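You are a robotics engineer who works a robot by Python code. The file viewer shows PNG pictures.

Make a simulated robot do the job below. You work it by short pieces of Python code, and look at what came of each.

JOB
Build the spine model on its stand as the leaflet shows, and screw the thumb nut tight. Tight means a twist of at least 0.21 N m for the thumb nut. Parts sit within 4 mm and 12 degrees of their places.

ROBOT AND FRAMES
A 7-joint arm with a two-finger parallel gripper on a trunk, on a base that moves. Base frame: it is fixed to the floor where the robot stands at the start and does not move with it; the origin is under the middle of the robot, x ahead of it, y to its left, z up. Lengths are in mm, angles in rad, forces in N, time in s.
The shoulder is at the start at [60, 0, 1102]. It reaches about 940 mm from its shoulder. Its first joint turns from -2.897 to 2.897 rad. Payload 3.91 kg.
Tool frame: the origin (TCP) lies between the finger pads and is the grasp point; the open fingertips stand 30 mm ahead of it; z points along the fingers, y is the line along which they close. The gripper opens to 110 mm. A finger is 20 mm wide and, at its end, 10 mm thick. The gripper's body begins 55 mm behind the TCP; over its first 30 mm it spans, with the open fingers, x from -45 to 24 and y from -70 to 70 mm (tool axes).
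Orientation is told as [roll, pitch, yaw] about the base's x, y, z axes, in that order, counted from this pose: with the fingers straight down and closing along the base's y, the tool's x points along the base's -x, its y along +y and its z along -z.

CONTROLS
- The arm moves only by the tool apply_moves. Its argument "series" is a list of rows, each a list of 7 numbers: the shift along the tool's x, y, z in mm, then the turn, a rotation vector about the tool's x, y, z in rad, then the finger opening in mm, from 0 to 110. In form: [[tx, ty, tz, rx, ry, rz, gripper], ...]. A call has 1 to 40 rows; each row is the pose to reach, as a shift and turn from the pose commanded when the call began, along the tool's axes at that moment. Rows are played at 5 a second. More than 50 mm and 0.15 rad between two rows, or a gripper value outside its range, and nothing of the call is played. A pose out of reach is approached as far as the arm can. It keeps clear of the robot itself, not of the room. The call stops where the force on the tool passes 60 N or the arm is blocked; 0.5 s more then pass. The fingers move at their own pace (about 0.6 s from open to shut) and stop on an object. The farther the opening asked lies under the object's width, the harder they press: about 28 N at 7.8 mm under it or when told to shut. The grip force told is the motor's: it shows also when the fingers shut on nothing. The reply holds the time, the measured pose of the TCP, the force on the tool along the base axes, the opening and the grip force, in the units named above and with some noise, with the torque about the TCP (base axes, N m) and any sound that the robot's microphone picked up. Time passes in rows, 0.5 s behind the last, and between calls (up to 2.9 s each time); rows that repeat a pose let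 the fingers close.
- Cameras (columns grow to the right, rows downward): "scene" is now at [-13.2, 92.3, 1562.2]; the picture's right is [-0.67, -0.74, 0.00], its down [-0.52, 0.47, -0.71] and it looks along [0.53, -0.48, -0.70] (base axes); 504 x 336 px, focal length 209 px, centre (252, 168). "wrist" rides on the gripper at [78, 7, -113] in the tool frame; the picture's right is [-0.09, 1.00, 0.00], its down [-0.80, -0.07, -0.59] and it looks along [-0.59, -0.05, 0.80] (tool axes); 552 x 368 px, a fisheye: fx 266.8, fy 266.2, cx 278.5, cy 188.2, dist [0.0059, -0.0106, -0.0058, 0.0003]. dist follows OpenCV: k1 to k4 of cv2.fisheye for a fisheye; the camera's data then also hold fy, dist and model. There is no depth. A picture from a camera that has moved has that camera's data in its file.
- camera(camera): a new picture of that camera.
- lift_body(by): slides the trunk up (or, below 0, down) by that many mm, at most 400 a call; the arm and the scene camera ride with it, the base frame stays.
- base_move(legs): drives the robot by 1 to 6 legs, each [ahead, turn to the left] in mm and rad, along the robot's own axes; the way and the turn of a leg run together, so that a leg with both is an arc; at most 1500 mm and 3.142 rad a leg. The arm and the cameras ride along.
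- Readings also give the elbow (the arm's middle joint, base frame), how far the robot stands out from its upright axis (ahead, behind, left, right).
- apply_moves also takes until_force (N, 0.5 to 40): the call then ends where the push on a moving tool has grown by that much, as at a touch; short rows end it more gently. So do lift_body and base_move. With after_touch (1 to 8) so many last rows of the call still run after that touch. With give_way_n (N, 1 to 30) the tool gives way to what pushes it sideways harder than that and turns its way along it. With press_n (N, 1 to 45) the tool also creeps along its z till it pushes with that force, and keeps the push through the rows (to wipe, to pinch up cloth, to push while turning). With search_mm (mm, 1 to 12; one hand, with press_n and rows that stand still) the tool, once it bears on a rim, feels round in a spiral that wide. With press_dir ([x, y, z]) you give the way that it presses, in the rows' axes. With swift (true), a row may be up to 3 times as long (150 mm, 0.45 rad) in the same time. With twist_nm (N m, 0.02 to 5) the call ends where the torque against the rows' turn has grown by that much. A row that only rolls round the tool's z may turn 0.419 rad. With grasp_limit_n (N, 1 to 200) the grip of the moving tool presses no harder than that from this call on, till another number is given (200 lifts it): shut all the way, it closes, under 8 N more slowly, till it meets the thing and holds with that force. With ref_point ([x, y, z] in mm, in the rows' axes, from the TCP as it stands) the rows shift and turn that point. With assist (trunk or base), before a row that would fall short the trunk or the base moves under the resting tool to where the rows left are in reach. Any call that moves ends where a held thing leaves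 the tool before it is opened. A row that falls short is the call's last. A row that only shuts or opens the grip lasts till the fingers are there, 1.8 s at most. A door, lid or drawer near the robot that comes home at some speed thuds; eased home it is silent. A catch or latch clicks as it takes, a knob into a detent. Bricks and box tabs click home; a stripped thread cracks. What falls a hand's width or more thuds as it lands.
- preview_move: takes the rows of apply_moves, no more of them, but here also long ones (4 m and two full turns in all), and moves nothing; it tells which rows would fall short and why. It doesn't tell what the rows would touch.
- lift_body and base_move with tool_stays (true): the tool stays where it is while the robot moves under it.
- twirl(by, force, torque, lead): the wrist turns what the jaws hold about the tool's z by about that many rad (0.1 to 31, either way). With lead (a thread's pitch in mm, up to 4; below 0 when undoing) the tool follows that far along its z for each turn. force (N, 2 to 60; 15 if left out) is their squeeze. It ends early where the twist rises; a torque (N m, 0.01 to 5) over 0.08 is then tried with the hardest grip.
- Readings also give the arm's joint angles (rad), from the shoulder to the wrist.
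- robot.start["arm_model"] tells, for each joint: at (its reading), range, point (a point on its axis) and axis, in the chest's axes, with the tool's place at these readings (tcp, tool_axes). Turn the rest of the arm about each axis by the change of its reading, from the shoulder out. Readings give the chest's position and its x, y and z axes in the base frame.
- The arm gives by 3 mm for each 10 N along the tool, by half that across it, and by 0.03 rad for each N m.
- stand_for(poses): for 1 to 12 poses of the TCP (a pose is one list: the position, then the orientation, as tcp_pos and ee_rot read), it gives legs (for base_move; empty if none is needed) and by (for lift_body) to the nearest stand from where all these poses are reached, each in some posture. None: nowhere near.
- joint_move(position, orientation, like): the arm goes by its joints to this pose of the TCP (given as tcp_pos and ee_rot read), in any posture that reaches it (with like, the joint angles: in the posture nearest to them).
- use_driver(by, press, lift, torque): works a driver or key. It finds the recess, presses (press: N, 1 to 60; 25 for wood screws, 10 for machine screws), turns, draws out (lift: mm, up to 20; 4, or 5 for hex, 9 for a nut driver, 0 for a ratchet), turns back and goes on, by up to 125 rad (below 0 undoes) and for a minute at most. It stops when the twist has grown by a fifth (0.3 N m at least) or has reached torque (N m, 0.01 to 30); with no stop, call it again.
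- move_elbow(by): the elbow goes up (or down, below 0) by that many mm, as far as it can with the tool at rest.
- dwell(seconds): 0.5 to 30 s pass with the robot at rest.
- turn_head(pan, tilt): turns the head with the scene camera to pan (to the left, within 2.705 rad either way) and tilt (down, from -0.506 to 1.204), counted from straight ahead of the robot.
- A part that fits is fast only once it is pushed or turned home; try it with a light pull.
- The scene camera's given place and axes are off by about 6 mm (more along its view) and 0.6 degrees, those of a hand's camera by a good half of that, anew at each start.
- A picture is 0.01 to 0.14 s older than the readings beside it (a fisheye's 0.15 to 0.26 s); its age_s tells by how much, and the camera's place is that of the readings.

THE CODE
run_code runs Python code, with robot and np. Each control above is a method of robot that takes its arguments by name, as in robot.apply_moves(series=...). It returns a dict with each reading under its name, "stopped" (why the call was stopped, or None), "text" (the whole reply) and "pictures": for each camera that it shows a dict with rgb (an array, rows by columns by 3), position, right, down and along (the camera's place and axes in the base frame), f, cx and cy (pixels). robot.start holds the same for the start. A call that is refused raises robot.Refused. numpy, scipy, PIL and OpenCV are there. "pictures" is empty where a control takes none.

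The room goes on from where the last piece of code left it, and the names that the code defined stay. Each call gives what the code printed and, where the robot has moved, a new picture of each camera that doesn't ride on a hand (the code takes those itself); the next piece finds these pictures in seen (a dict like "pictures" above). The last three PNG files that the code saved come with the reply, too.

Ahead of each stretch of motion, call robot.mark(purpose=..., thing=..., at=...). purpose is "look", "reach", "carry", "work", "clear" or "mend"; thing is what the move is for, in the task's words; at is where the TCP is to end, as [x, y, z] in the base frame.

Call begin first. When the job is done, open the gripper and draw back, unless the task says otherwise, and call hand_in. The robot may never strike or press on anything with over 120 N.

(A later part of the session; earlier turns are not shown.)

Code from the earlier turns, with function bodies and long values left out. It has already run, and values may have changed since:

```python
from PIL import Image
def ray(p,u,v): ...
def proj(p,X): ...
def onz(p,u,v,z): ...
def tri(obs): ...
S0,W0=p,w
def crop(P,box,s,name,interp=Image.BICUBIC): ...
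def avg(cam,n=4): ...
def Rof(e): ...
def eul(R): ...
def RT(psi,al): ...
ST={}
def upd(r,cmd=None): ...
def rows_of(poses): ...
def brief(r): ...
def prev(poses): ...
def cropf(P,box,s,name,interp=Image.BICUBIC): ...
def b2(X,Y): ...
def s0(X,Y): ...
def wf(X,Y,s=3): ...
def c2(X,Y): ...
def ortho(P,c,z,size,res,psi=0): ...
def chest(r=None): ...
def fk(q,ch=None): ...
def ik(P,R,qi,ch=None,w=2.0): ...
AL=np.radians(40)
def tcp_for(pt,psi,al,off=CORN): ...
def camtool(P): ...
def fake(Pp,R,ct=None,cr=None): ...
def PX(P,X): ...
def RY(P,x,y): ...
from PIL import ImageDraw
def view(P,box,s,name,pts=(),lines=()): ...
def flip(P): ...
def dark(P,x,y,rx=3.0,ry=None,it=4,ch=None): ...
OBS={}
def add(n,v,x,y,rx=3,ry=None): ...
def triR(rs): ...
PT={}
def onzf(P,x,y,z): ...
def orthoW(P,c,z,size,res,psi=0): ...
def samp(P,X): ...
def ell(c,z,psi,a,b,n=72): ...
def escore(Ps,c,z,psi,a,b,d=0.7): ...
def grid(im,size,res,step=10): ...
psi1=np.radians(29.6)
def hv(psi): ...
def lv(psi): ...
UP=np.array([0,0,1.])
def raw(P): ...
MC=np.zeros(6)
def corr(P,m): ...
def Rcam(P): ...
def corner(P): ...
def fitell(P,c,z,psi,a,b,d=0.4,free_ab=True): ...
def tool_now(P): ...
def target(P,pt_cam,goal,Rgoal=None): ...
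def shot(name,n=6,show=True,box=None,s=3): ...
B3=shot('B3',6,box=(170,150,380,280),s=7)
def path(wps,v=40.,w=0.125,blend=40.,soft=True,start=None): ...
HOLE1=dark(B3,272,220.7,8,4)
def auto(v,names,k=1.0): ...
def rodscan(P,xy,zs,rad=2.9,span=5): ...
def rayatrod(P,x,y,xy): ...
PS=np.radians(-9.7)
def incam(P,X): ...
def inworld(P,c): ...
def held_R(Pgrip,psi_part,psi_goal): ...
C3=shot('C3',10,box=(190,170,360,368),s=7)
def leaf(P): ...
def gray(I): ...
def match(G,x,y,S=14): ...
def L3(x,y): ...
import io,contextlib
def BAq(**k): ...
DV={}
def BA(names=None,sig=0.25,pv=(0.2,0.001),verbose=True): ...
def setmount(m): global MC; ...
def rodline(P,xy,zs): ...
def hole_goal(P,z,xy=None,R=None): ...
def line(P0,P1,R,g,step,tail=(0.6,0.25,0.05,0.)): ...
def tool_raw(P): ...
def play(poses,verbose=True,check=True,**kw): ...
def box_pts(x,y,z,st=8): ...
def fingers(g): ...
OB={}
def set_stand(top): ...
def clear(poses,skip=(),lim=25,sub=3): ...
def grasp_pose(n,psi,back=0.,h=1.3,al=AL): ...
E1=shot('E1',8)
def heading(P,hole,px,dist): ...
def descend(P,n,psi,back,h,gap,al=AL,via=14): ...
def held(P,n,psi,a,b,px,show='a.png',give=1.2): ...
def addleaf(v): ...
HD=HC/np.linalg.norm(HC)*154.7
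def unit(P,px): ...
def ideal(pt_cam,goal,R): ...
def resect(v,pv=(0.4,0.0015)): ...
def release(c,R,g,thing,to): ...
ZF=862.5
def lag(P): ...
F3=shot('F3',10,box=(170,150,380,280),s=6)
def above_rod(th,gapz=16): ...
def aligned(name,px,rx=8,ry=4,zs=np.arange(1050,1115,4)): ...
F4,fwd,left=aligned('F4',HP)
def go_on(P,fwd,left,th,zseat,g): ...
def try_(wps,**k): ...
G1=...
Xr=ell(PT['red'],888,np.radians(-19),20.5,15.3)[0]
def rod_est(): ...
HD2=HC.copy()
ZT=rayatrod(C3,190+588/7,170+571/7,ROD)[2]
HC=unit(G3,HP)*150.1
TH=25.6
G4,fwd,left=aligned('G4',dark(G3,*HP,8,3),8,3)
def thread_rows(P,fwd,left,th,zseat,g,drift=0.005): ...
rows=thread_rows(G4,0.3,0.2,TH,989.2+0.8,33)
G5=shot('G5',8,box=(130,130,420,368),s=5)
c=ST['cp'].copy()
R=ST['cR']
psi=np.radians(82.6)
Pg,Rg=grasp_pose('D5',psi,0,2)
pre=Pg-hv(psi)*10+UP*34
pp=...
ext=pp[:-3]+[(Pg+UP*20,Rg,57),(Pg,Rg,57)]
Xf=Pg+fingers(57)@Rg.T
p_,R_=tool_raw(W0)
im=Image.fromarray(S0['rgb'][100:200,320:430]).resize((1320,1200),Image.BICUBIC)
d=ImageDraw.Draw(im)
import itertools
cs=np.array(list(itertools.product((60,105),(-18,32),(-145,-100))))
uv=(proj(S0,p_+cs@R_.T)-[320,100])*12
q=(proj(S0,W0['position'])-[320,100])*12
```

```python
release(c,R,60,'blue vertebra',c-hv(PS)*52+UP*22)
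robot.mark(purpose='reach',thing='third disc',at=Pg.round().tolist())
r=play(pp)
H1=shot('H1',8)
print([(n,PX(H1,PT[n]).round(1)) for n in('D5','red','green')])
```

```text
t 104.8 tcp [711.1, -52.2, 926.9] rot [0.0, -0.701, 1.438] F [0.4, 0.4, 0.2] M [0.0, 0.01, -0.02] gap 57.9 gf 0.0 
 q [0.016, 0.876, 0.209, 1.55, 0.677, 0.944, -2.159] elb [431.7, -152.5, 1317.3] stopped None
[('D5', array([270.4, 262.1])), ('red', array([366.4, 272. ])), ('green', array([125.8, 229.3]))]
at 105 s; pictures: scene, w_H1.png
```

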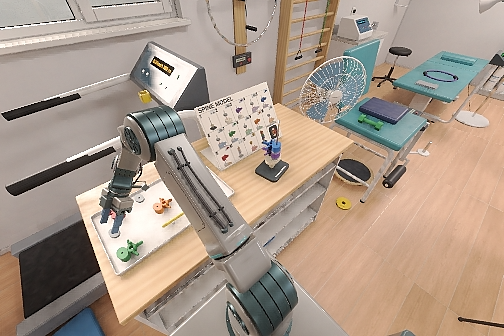

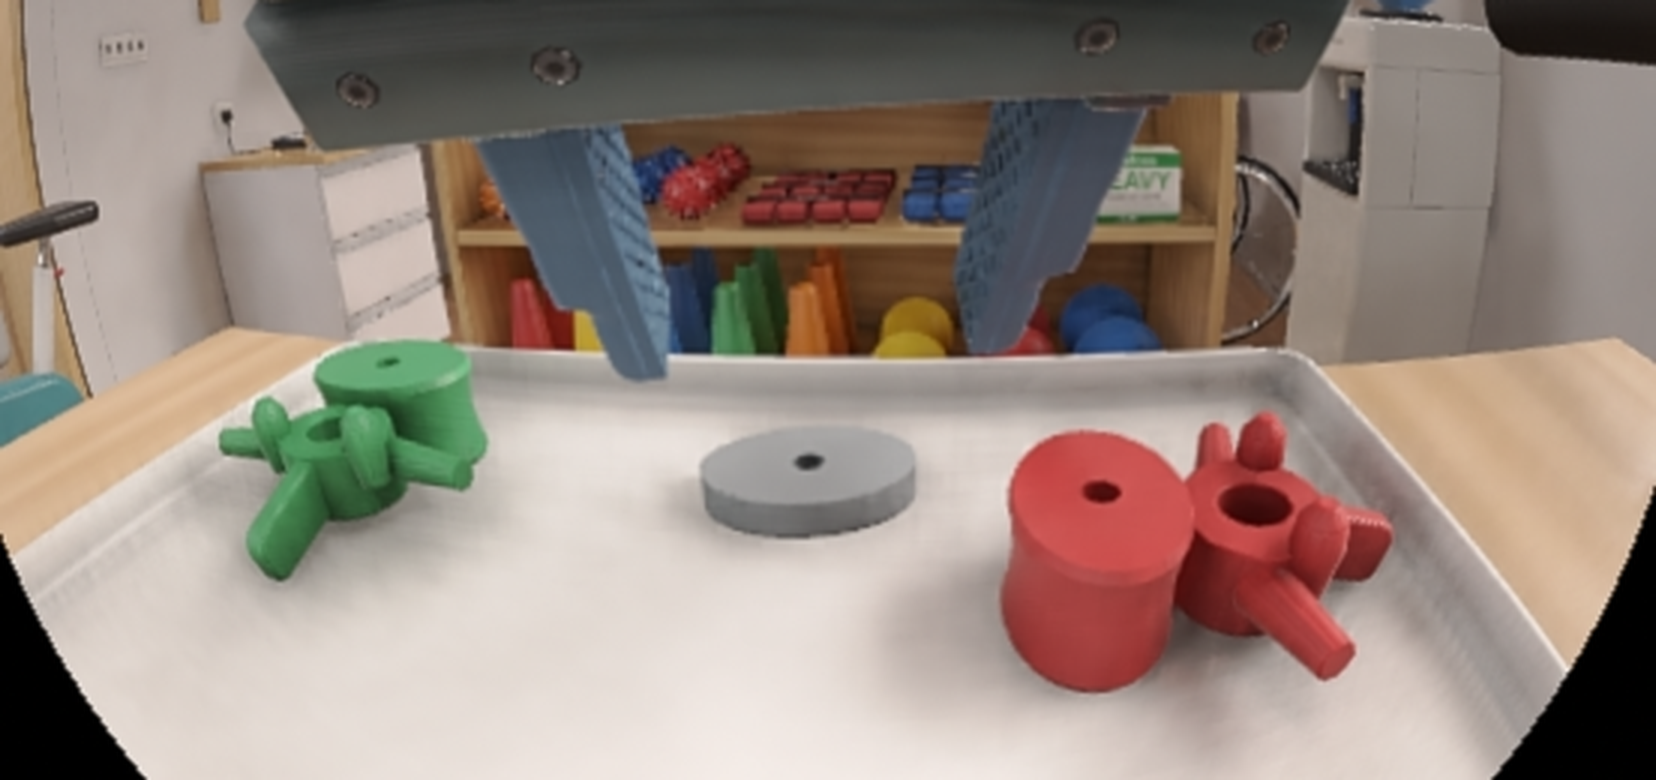

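```python
add('D5','H1',809/3,108+461/3,8,4.5);add('red','H1',1101/3,108+490/3,9,5.5);add('green','H1',389/3,108+362/3,6,2.8)
def BAs():
    f=io.StringIO()
    with contextlib.redirect_stdout(f): m,X=BA(pv=(0.6,0.002))
    setmount(m);PT.update(X);L=f.getvalue().split('\n');print(L[0]);return L
L=BAs();print([l for l in L if l.startswith(('H1','D5','green','red'))])
for n,a,ab in(('green',-111,(23,16.5)),('red',-19,(20.5,15)),('D5',83,(23.4,15.8))):
    e=fitell(H1,PT[n],PT[n][2],np.radians(a),*ab);print(n,np.degrees(e[0]).round(1),e[1].round(2),e[2].round(2),(e[3]-PT[n][:2]).round(2))
print('green canal',onzf(H1,326/3,108+431/3,ZF+22)-PT['green'],lag(H1))
psi=e[0]
pp,Pg,Rg=descend(H1,'D5',psi,0,1.8,57)
r=play(pp,until_force=4)
H2=shot('H2',6,box=(170,150,380,280),s=6);DV['H2']=DV['H1'];setmount(MC);print(corner(H2),PT['D5'],lag(H2))
q=PX(H2,PT['D5']);q2=dark(H2,*q,8,4);print(q,q2)
```

```text
mount [-0.349  0.254  1.407] [-0.144  0.027 -0.011] sd [0.476 1.98  0.727] [0.064 0.079 0.063]
['H1 [ 0.03 -0.25  0.31] [ 0.03  0.   -0.06] max res 0.13', 'D5 [710.423 -33.232 871.152] 5', 'green [608.506   7.422 888.249] 5', 'red [748.902 -87.556 888.309] 5']
green -108.1 23.06 16.26 [-0.36 -0.31]
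red -17.9 20.66 14.91 [-0.01 -0.39]
D5 80.8 23.55 16.37 [-0.54  0.07]
green canal [ -7.887 -30.709  -3.749] (array([ 2.25,  0.27, -1.21]), array([ 1. , -0.6, -5.2]))
t 106.9 tcp [708.3, -46.6, 893.6] rot [0.008, -0.695, 1.407] F [0.2, 0.2, -0.8] M [0.03, -0.02, -0.01] gap 57.9 gf 0.1 
 q [0.014, 0.925, 0.222, 1.569, 0.695, 0.871, -2.18] elb [442.2, -156.0, 1302.1] stopped None
[708.229 -34.169 863.543] [710.423 -33.232 871.152] (array([ 0.27, -0.59, -1.93]), array([-1. ,  5.8, -0.5]))
[275.788 217.299] [272.898 218.495]
at 107 s; pictures: scene, w_H2.png
```

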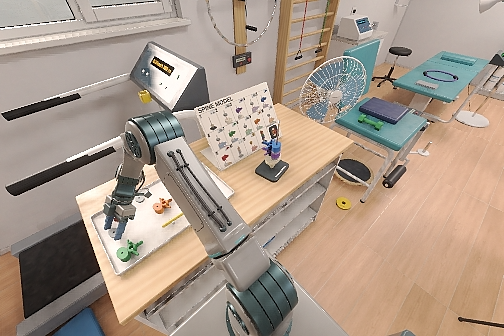

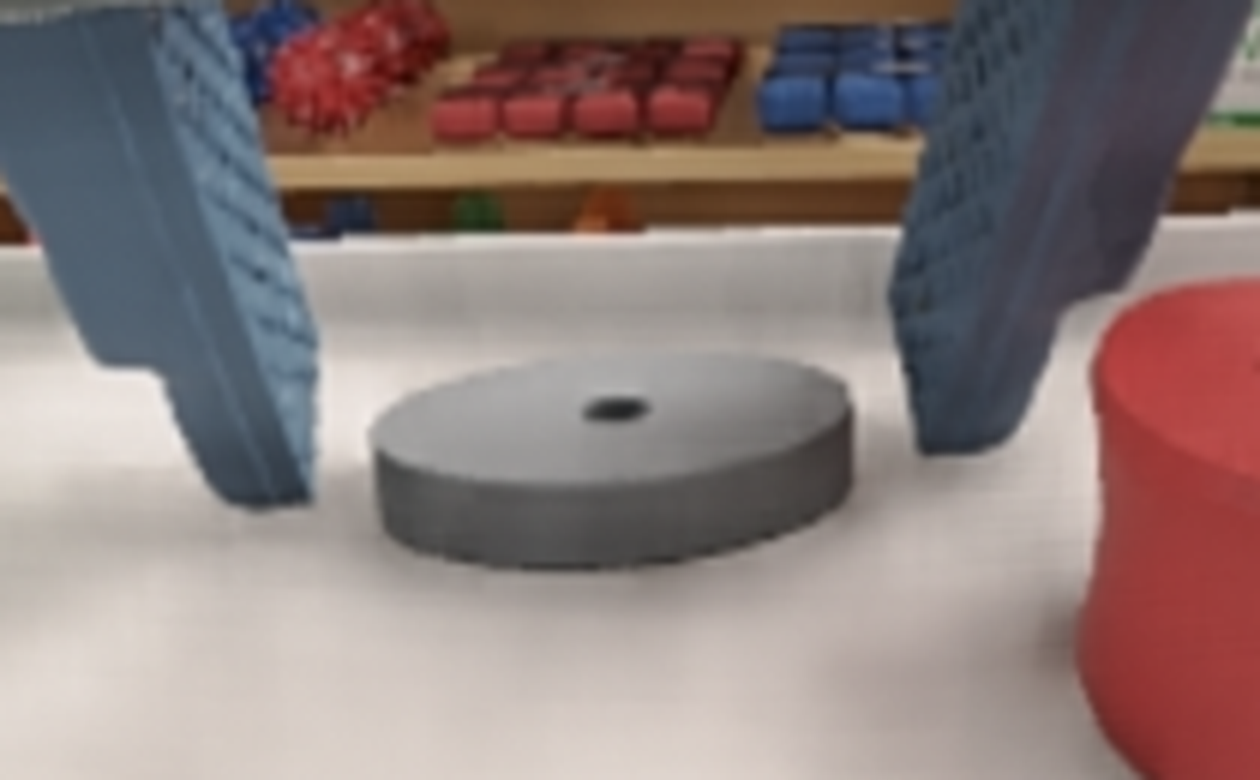

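```python
r=play([(ST['cp'],ST['cR'],30.)]*2)
H3=shot('H3',10,show=False);DV['H3']=DV['H1'];setmount(MC)
HP=dark(H3,272.8,218.5,8,4);print(HP,corner(H3))
u,d0,d1=held(H3,'D5',psi,23.4,15.9,HP)
for P,n,px,ps in((B3,'D1',HOLE1,psi1),(F3,'D3',np.array([272.694,218.948]),np.radians(-16.2))): held(P,n,ps,23.4,15.9,px,None)
```

```text
t 107.7 tcp [708.5, -46.4, 893.3] rot [0.008, -0.693, 1.407] F [0.3, 0.3, 0.3] M [0.0, 0.02, 0.01] gap 45.2 gf 28.2 
 q [0.014, 0.927, 0.222, 1.569, 0.695, 0.871, -2.18] elb [442.2, -156.0, 1302.1] stopped None
[273.308 218.139] [708.414 -34.076 863.221]
by place 155.37 z 870.46 | by width 152.4 fit 80.0 23.65 16.41 [-0.45  0.28]
by place 154.87 z 871.12 | by width 153.25 fit 30.3 23.44 15.94 [-0.05  0.06]
by place 153.5 z 871.93 | by width 153.03 fit -16.3 23.37 15.98 [0.   0.03]
at 108 s; pictures: scene, a.png
```

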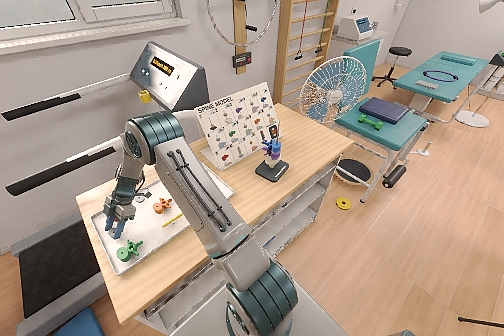

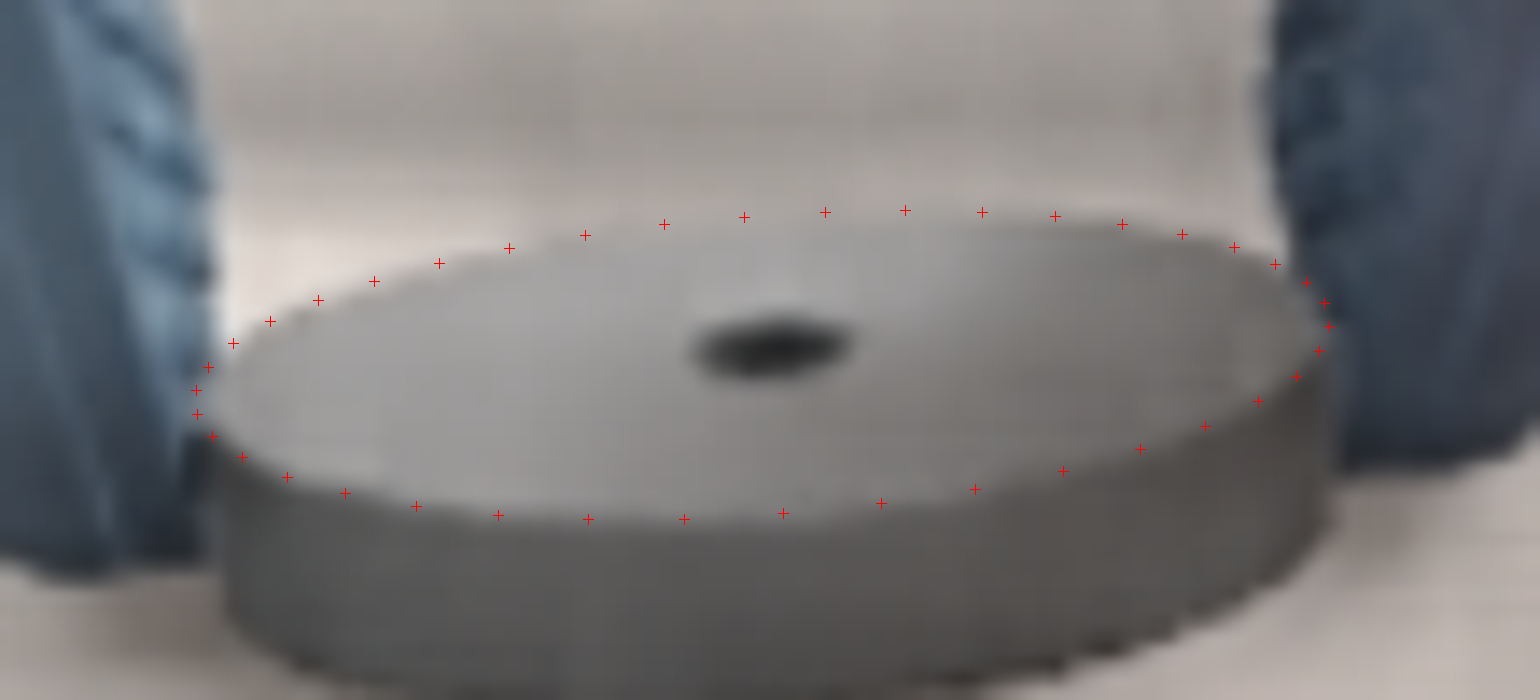

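```python
HBLU=HC.copy()
ROD=rod_est();ZT=rayatrod(C3,190+588/7,170+571/7,ROD)[2];print(ROD,ZT)
HP=np.array([273.0,218.15]);HC=unit(H3,HP)*154.4;TH=8.8
RH=RT(PS,AL)
Pa=above_rod(TH)+[0.8,0.3,-1]
OB.pop('D5');set_stand(1017)
c=ST['cp'];R=ST['cR']
pp=path([(c+UP*60,R,30),(np.array([500,-300,1110]),RT(0.7,AL),30),(Pa+UP*14+lv(PS)*70,RH,30),(Pa,RH,30)],v=44,w=0.135,blend=35)
clear(pp);print(len(pp))
robot.mark(purpose='carry',thing='third disc',at=(Pa-UP*135).round().tolist())
r=play(pp)
H4,fwd,left=aligned('H4',HP)
def appw(P,hc,a=23.4,b=15.9):
    h=inworld(P,hc);e=fitell(P,h,h[2],PS,a,b,0.35);return np.degrees(e[0]).round(1),e[1].round(2),e[2].round(2),((e[3]-h[:2])@np.array([hv(PS)[:2],lv(PS)[:2]]).T).round(2)
for P,hc in((C3,HD),(F4,HD2),(H4,HC)): print(appw(P,hc))
```

```text
[[317.58, -590.61], [316.82, -590.72], [317.18, -590.21], [316.83, -591.05]]
[ 317.103 -590.648] 1135.6268278932
close: {('cam', 'orange'): (24.1, 0), ('cam', 'orange_arch'): (17.3, 0), ('fing', 'red'): (7.8, 0), ('fing', 'red_arch'): (18.6, 0), ('fing', 'floor'): (10.8, 0), ('fing', 'rod'): (22.4, 19)}
23
t 112.4 tcp [305.3, -590.2, 1182.9] rot [0.006, -0.7, -0.172] F [-0.2, 0.8, 0.3] M [0.0, 0.01, 0.0] gap 45.2 gf 27.5 
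 q [0.874, 0.445, -0.34, 1.517, 0.902, 1.222, -1.723] elb [186.2, -225.2, 1429.5] stopped None
H4 76
H4 dv [-0.87 -0.35  0.71] [ 0.05 -0.02  0.02]
hole [ 317.156 -592.275 1160.7  ] rod is ahead by -0.33, left by 1.87 (stored place: 1.59) hole px moved [-0.244 -0.28 ] lag (array([-0.38, -0.34, -0.11]), array([ 2.4, -1.9,  0.5]))
(np.float64(-10.7), np.float64(23.5), np.float64(16.03), array([-0. ,  0.2]))
(np.float64(-10.6), np.float64(23.63), np.float64(15.91), array([-0.02, -0.  ]))
(np.float64(-8.3), np.float64(23.59), np.float64(15.95), array([0.37, 0.28]))
at 112 s; pictures: scene, w_H4.png
```

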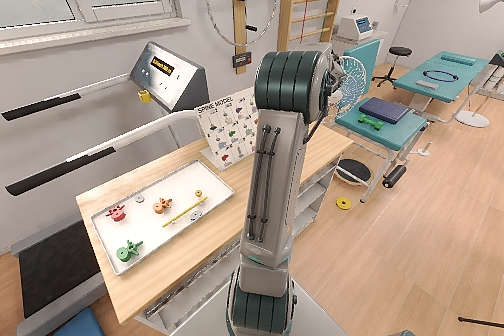

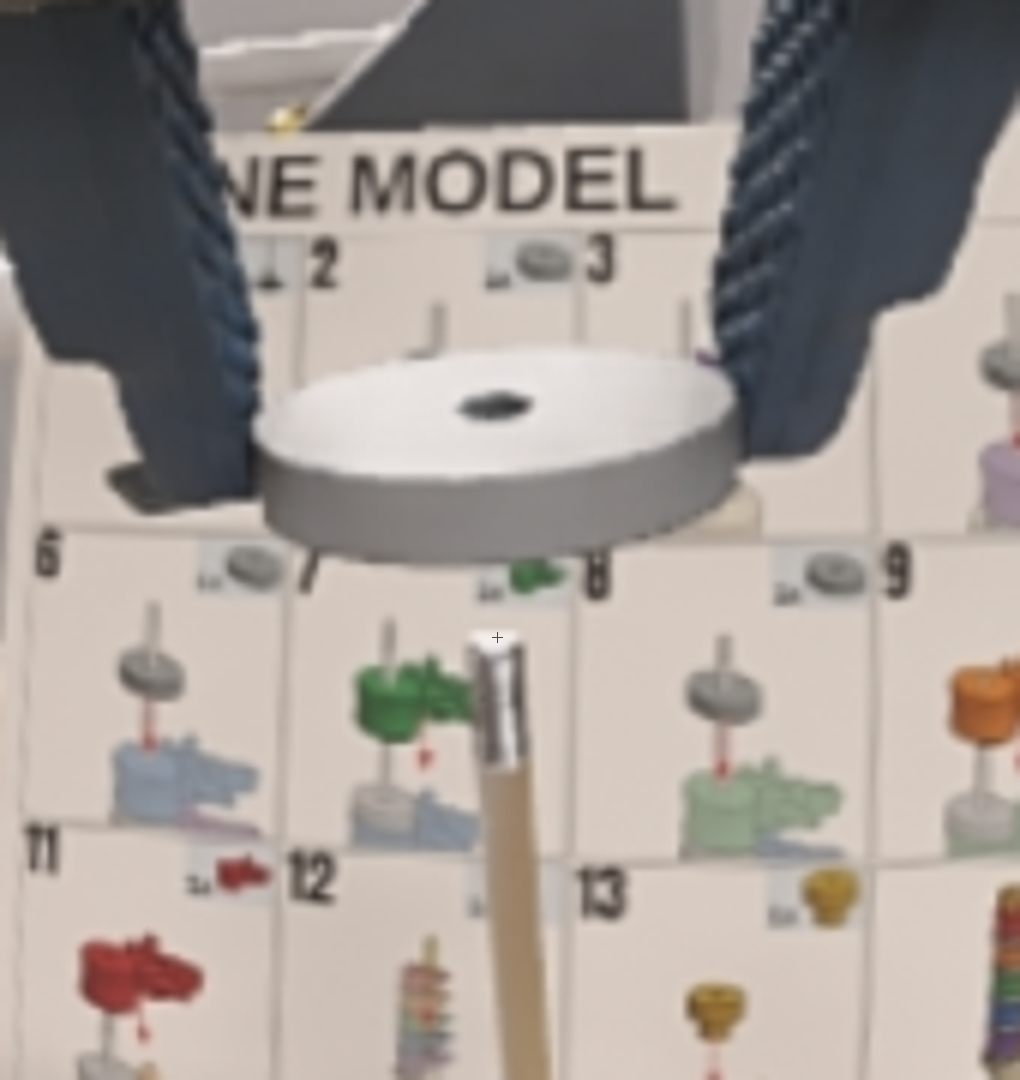

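```python
rows=thread_rows(H4,-0.5,2.0,TH,1016.3+0.3,30,drift=0.003)
r=play(rows,until_force=8)
H5=shot('H5',8,box=(130,130,420,368),s=5);print(inworld(H5,HC),lag(H5))
```

```text
t 115.6 tcp [306.4, -588.2, 1153.2] rot [-0.003, -0.704, -0.169] F [-0.3, -1.6, -0.7] M [-0.09, 0.01, 0.0] gap 45.2 gf 28.4 
 q [0.881, 0.459, -0.325, 1.587, 0.935, 1.155, -1.794] elb [185.3, -233.1, 1426.4] stopped stopped in row 13: the force on the tool changed by as much as was asked; the commanded pose now lies on the row's line, as far along as the tool got
, tilt: [-0.738, 0.782]
stopped in row 13: the force on the tool changed by as much as was asked; the commanded pose now lies on the row's line, as far along as the tool got
[ 316.387 -590.25  1128.998] (array([-1.78,  0.3 , -1.45]), array([-7.8, -4.6, -2.3]))
at 116 s; pictures: scene, w_H5.png
```

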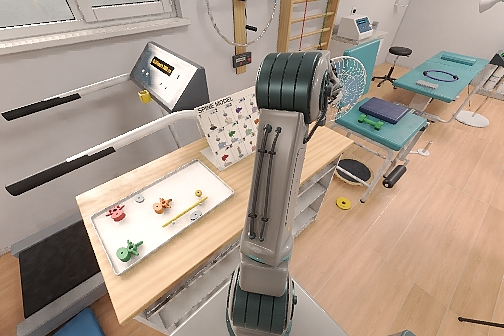

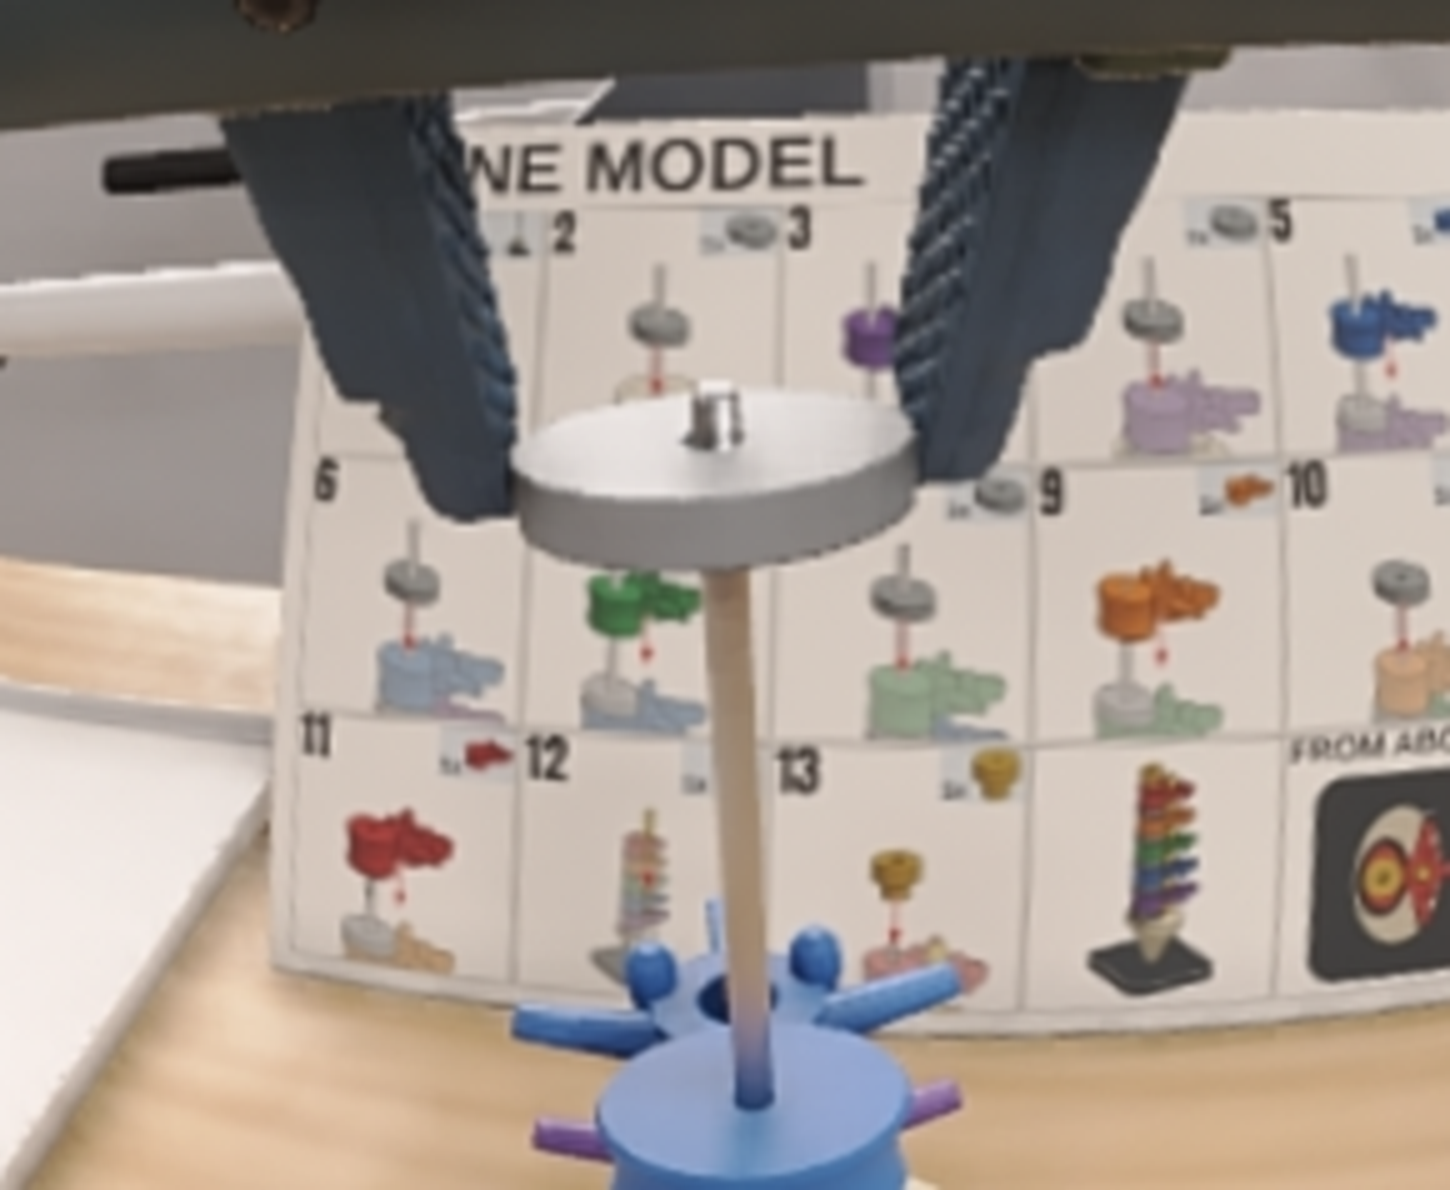

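```python
addleaf('H5');resect('H5')
h=inworld(H5,HC);l,c_,o=rodline(H5,h[:2],np.arange(1070,1105,3));fw=(ROD-h[:2])@hv(PS)[:2];print(h,'ahead',fw.round(2),'left',(c_-l@h[:2]).round(2))
ST['cp']=rows[11][0]*[1,1,0]+UP*(H4['cp'][2]+h[2]-inworld(H4,HC)[2])
r=play(go_on(H5,float(np.clip(fw-0.6,-0.6,0.4)),-0.8,TH,1016.3+0.3,30),until_force=8)
H6=shot('H6',8,box=(130,130,420,368),s=5);print(inworld(H6,HC),lag(H6))
```

```text
H5 69
H5 dv [-0.08 -0.1   0.8 ] [0.02 0.02 0.08]
[ 317.103 -590.396 1128.661] ahead 0.04 left -0.3
t 120.8 tcp [305.1, -587.5, 1047.5] rot [0.002, -0.699, -0.177] F [-1.2, -3.0, 0.1] M [-0.11, -0.01, -0.04] gap 45.2 gf 27.9 
 q [0.923, 0.583, -0.264, 1.703, 1.047, 1.005, -1.998] elb [194.8, -270.5, 1400.4] stopped None
[ 318.324 -589.357 1027.481] (array([1.99, 0.26, 1.29]), array([ 0.1, -0.6, -3.4]))
at 121 s; pictures: scene, w_H6.png
```

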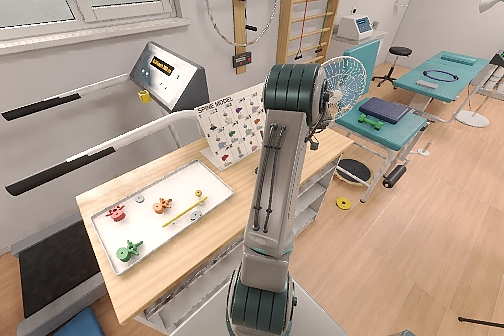

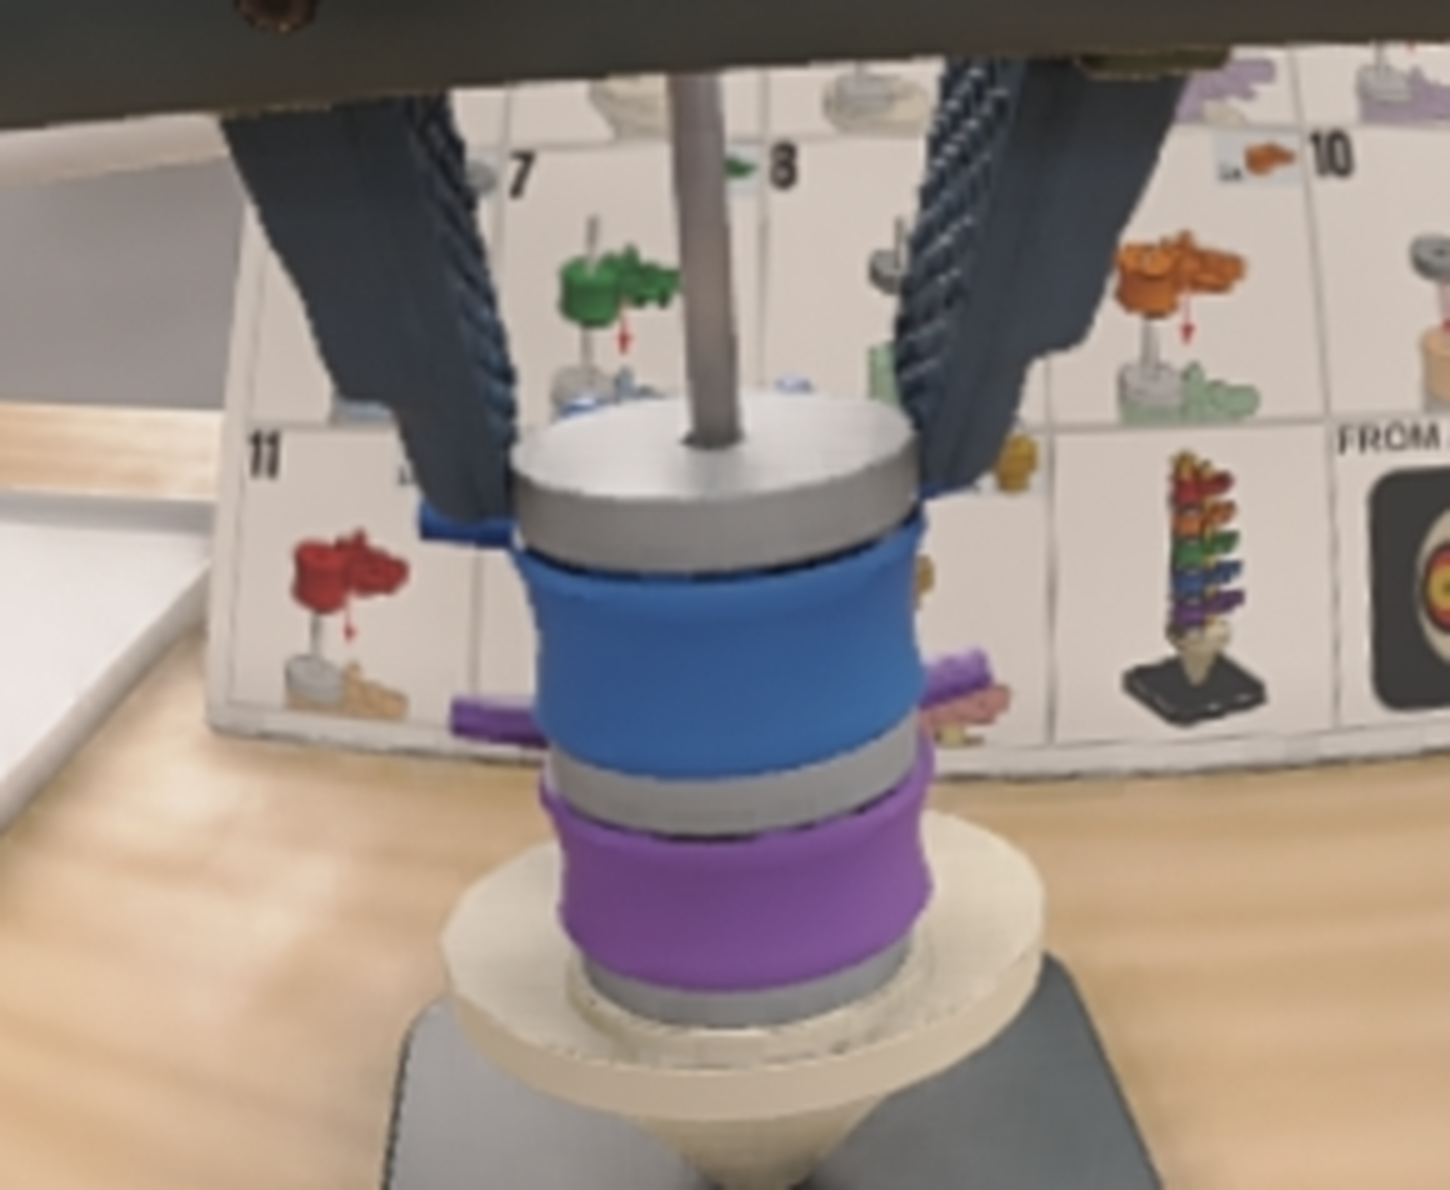

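```python
set_stand(1026)
OB['green']=(*PT['green'][:2],23,889);OB['green_arch']=(*(PT['green'][:2]+hv(np.radians(-106))[:2]*35),32,897)
c=ST['cp']-UP*1.0-lv(PS)*0.6;R=ST['cR']
psi=np.radians(-106);Pg,Rg=grasp_pose('green',psi,0.5,3)
pre=Pg-hv(psi)*20+UP*45
pp=try_([(c-hv(PS)*52+UP*22,R,60),(np.array([330,-460,1110]),RT(-0.35,AL),60),(np.array([520,-210,1100]),RT(-1.1,AL),60),(Pg-hv(psi)*10+UP*90,Rg,60),(pre,Rg,60)],v=44,w=0.135,blend=40,start=(c,R,60))
ext=pp[:-3]+[(Pg+UP*20,Rg,60),(Pg,Rg,60)];t=prev(ext)['text'];clear(ext,skip=('green','green_arch','rod','stack','arches'))
def simq(poses):
    q=ST['q'].copy()
    for P_,R_,_ in poses:
        q,e=ik(P_,R_,q,w=0.5);print(q.round(2),round(e,1))
simq(ext[::2])
```

```text
24
close: {('body', 'rod'): (17.3, 0), ('fing', 'rod'): (17.2, 0), ('fing', 'stack'): (0.0, 0), ('fing', 'arches'): (15.7, 0)}
every row is in reach
every row is in reach
close: {('fing', 'floor'): (3.6, 22)}
[ 0.96  0.56 -0.27  1.71  1.03  1.04 -2.02] 0.0
[ 0.94  0.4  -0.27  1.89  1.02  0.97 -1.99] 0.0
[ 0.8   0.19 -0.25  2.12  1.05  0.77 -1.84] 0.0
[ 0.6   0.01 -0.2   2.33  1.12  0.45 -1.6 ] 0.0
[ 0.35 -0.08 -0.08  2.44  0.52  0.1  -0.59] 0.0
[ 0.03 -0.05 -0.01  2.42  1.97 -0.35 -1.58] 0.0
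[-0.22  0.08  0.05  2.31  2.04 -0.68 -1.23] 0.0
[-0.42  0.28  0.09  2.16  2.17 -0.93 -0.94] 0.0
[-0.55  0.49  0.12  1.95  2.33 -1.13 -0.74] 0.0
[-0.64  0.7   0.13  1.7   2.48 -1.29 -0.58] 0.0
[-0.66  0.79  0.13  1.64  2.49 -1.28 -0.52] 0.0
[-0.64  0.87  0.13  1.68  2.44 -1.18 -0.46] 0.0
at 121 s; pictures: scene
```

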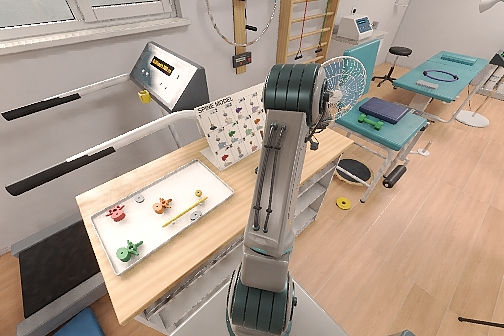

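```python
play([(c,R,30)],verbose=False)
release(c,R,60,'third disc',c-hv(PS)*52+UP*22)
robot.mark(purpose='reach',thing='green vertebra',at=Pg.round().tolist())
r=play(pp)
J1=shot('J1',8)
print([(n,PX(J1,PT[n]).round(1)) for n in('orange','red','green','D4','D2','nut')])
```

```text
t 127.5 tcp [616.7, 36.7, 940.5] rot [0.0, -0.694, -1.852] F [0.1, -0.9, 0.6] M [0.03, -0.01, -0.01] gap 60.5 gf 0.0 
 q [1.676, -1.23, 1.946, 1.639, 0.483, 1.196, 1.714] elb [337.2, 265.8, 1216.9] stopped None
[('orange', array([202.3, 188. ])), ('red', array([103.8, 225.6])), ('green', array([273. , 246.6])), ('D4', array([123.4, 210.8])), ('D2', array([291.7, 179.2])), ('nut', array([248.8, 165.7]))]
at 127 s; pictures: scene, w_J1.png
```

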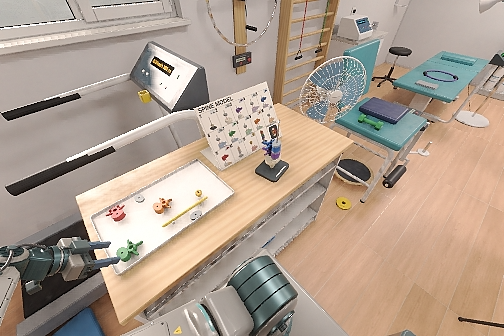

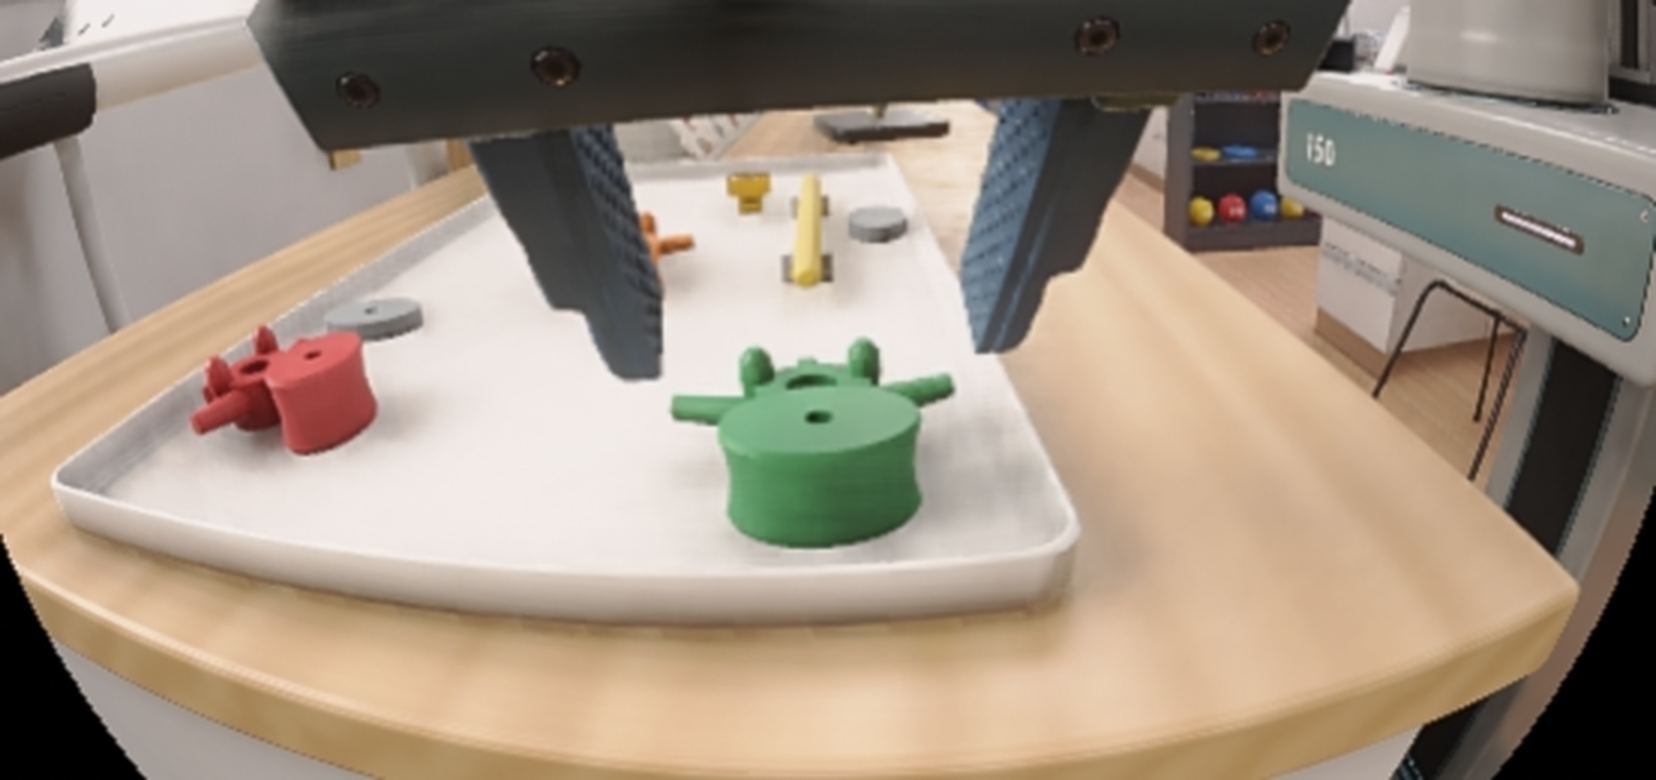

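```python
add('green','J1',818/3,108+416/3,7,3.8);add('red','J1',312/3,108+354/3,4.5,2.2);add('D4','J1',371/3,108+310/3,3.5,1.5)
L=BAs();print([l for l in L if l.startswith(('J1','green'))])
e=fitell(J1,PT['green'],PT['green'][2],psi,23,16.3);print(np.degrees(e[0]).round(1),e[1:],heading(J1,PT['green'],(807.5/3,108+360/3),55))
def part_heading(P,hole,lp,rp,dist=33.):
    """heading from the two upright processes' tips"""
    a=heading(P,hole,lp,np.hypot(dist,14.5))[1];b=heading(P,hole,rp,np.hypot(dist,14.5))[1];m_=(a+b)/2-hole
    return np.degrees(np.arctan2(m_[1],m_[0])),np.linalg.norm(a-b),m_
print(part_heading(J1,PT['green'],(754/3,108+350/3),(863/3,108+341/3)),part_heading(G1,PT['blue'],(200+478/10,200+248/10),(200+838/10,200+222/10)),part_heading(E1,PT['purple'],(200+528/10,190+262/10),(200+886/10,190+243/10)))
view(J1,(200,200,340,310),10,'a.png',[OBS['green']['J1']])
```

```text
mount [-0.336  0.227  1.363] [-0.149  0.005 -0.008] sd [0.432 1.974 0.702] [0.062 0.072 0.058]
['J1 [-0.03  0.38 -0.25] [-0.07  0.01  0.06] max res 0.14', 'green [608.645   7.155 888.222] 6']
-106.1 (np.float64(23.435924708913657), np.float64(15.907750100383238), array([608.331,   7.12 ])) (np.float64(-106.18675120986522), array([593.306, -45.687, 878.459]))
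(np.float64(-106.09826151047089), np.float64(29.005067666907486), array([ -9.154, -31.719,   4.189])) (np.float64(157.67616943211507), np.float64(28.60372834649396), array([-30.607,  12.568,   4.284])) (np.float64(25.843369489234576), np.float64(29.193379610989172), array([29.667, 14.369,  4.527]))
at 127 s; pictures: a.png
```

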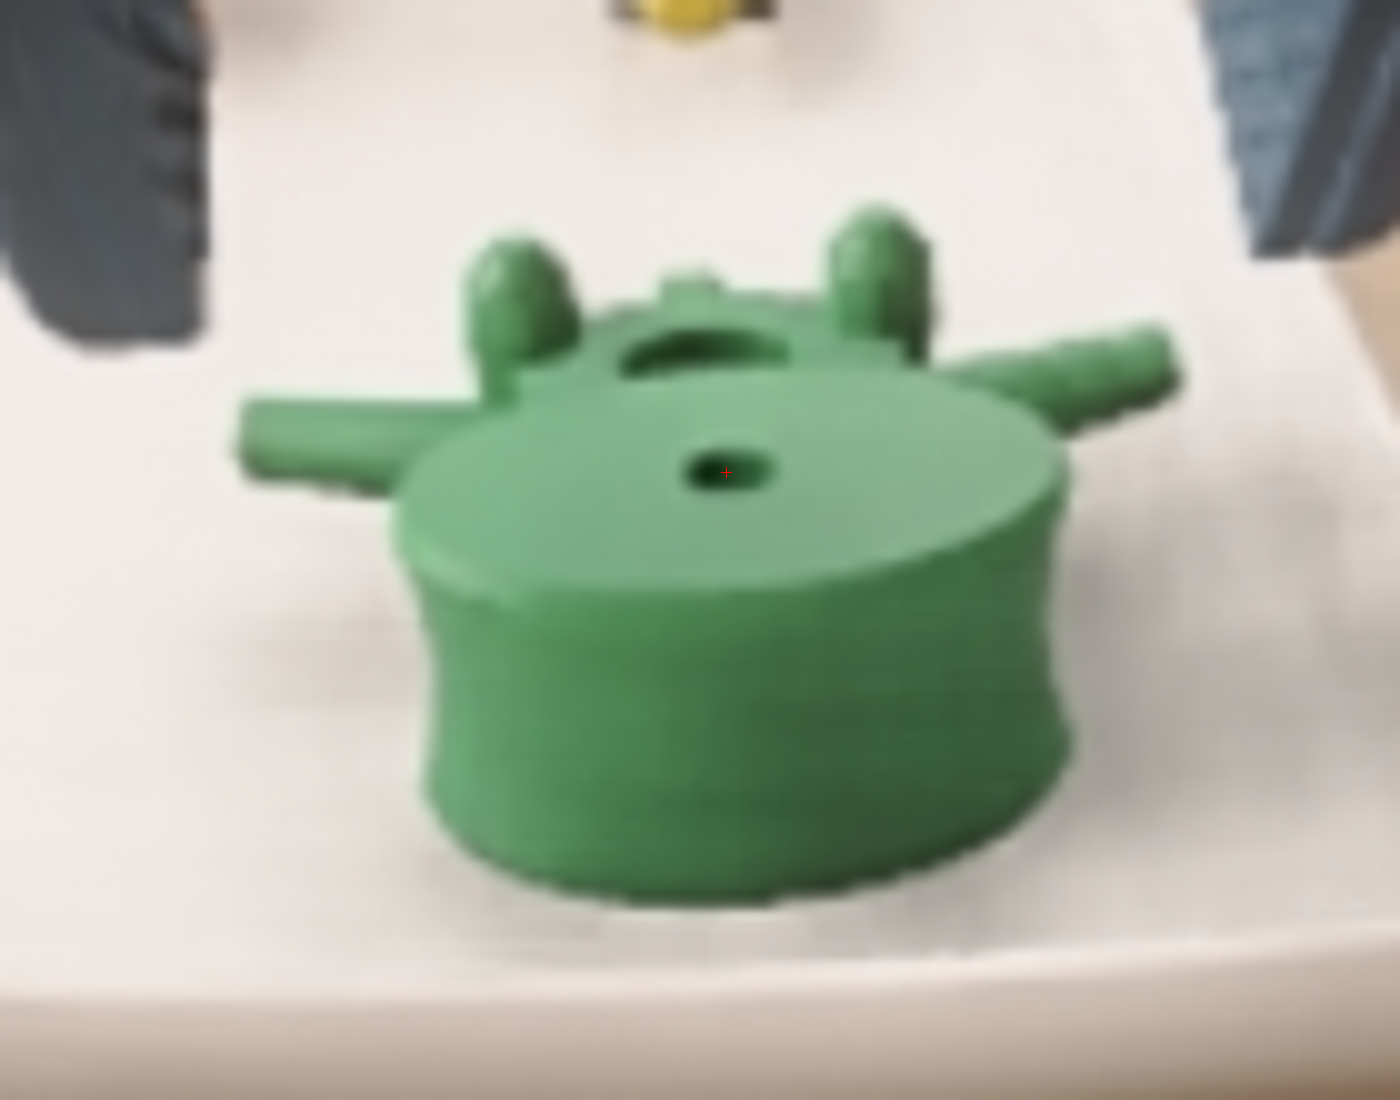

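```python
psi=np.radians(-106.1)
pp,Pg,Rg=descend(J1,'green',psi,0.5,3.0,60,via=20)
r=play(pp,until_force=4)
J2=shot('J2',6,show=False);DV['J2']=DV['J1'];setmount(MC);print(corner(J2),lag(J2))
q=PX(J2,PT['green']);q2=dark(J2,*q,8,3);print(q,q2)
if not r['stopped'] and np.abs(q2-[270.7,191.5]).max()<6:
    r=play([(Pg,Rg,31.)]*2)
    J3=shot('J3',10,box=(170,150,380,280),s=6);DV['J3']=DV['J1'];setmount(MC)
    HP=dark(J3,270.7,q2[1],8,3);print(HP,corner(J3))
    u,d0,d1=held(J3,'green',psi,23.2,16.3,HP,'b.png')
```

```text
t 130.3 tcp [612.5, 17.3, 894.5] rot [0.0, -0.694, -1.852] F [-1.0, -0.2, 0.7] M [0.04, 0.02, 0.04] gap 60.5 gf 0.1 
 q [1.705, -1.292, 1.993, 1.676, 0.536, 1.105, 1.7] elb [351.6, 267.2, 1190.9] stopped None
[609.545   6.819 866.377] (array([ 1.48, -0.36, -0.18]), array([ 6.4,  1.4, -2.6]))
[272.849 194.785] [271.493 191.639]
t 131.1 tcp [612.6, 17.6, 894.5] rot [0.001, -0.698, -1.854] F [-0.2, -1.3, 0.2] M [0.03, 0.05, -0.02] gap 44.9 gf 28.4 
 q [1.703, -1.295, 1.991, 1.674, 0.536, 1.105, 1.703] elb [349.4, 268.9, 1191.4] stopped None
[270.149 192.452] [610.1     6.768 866.519]
by place 149.17 z 889.75 | by width 150.54 fit -107.7 22.84 16.85 [-0.48 -0.64]
at 131 s; pictures: scene, w_J3.png, b.png
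```

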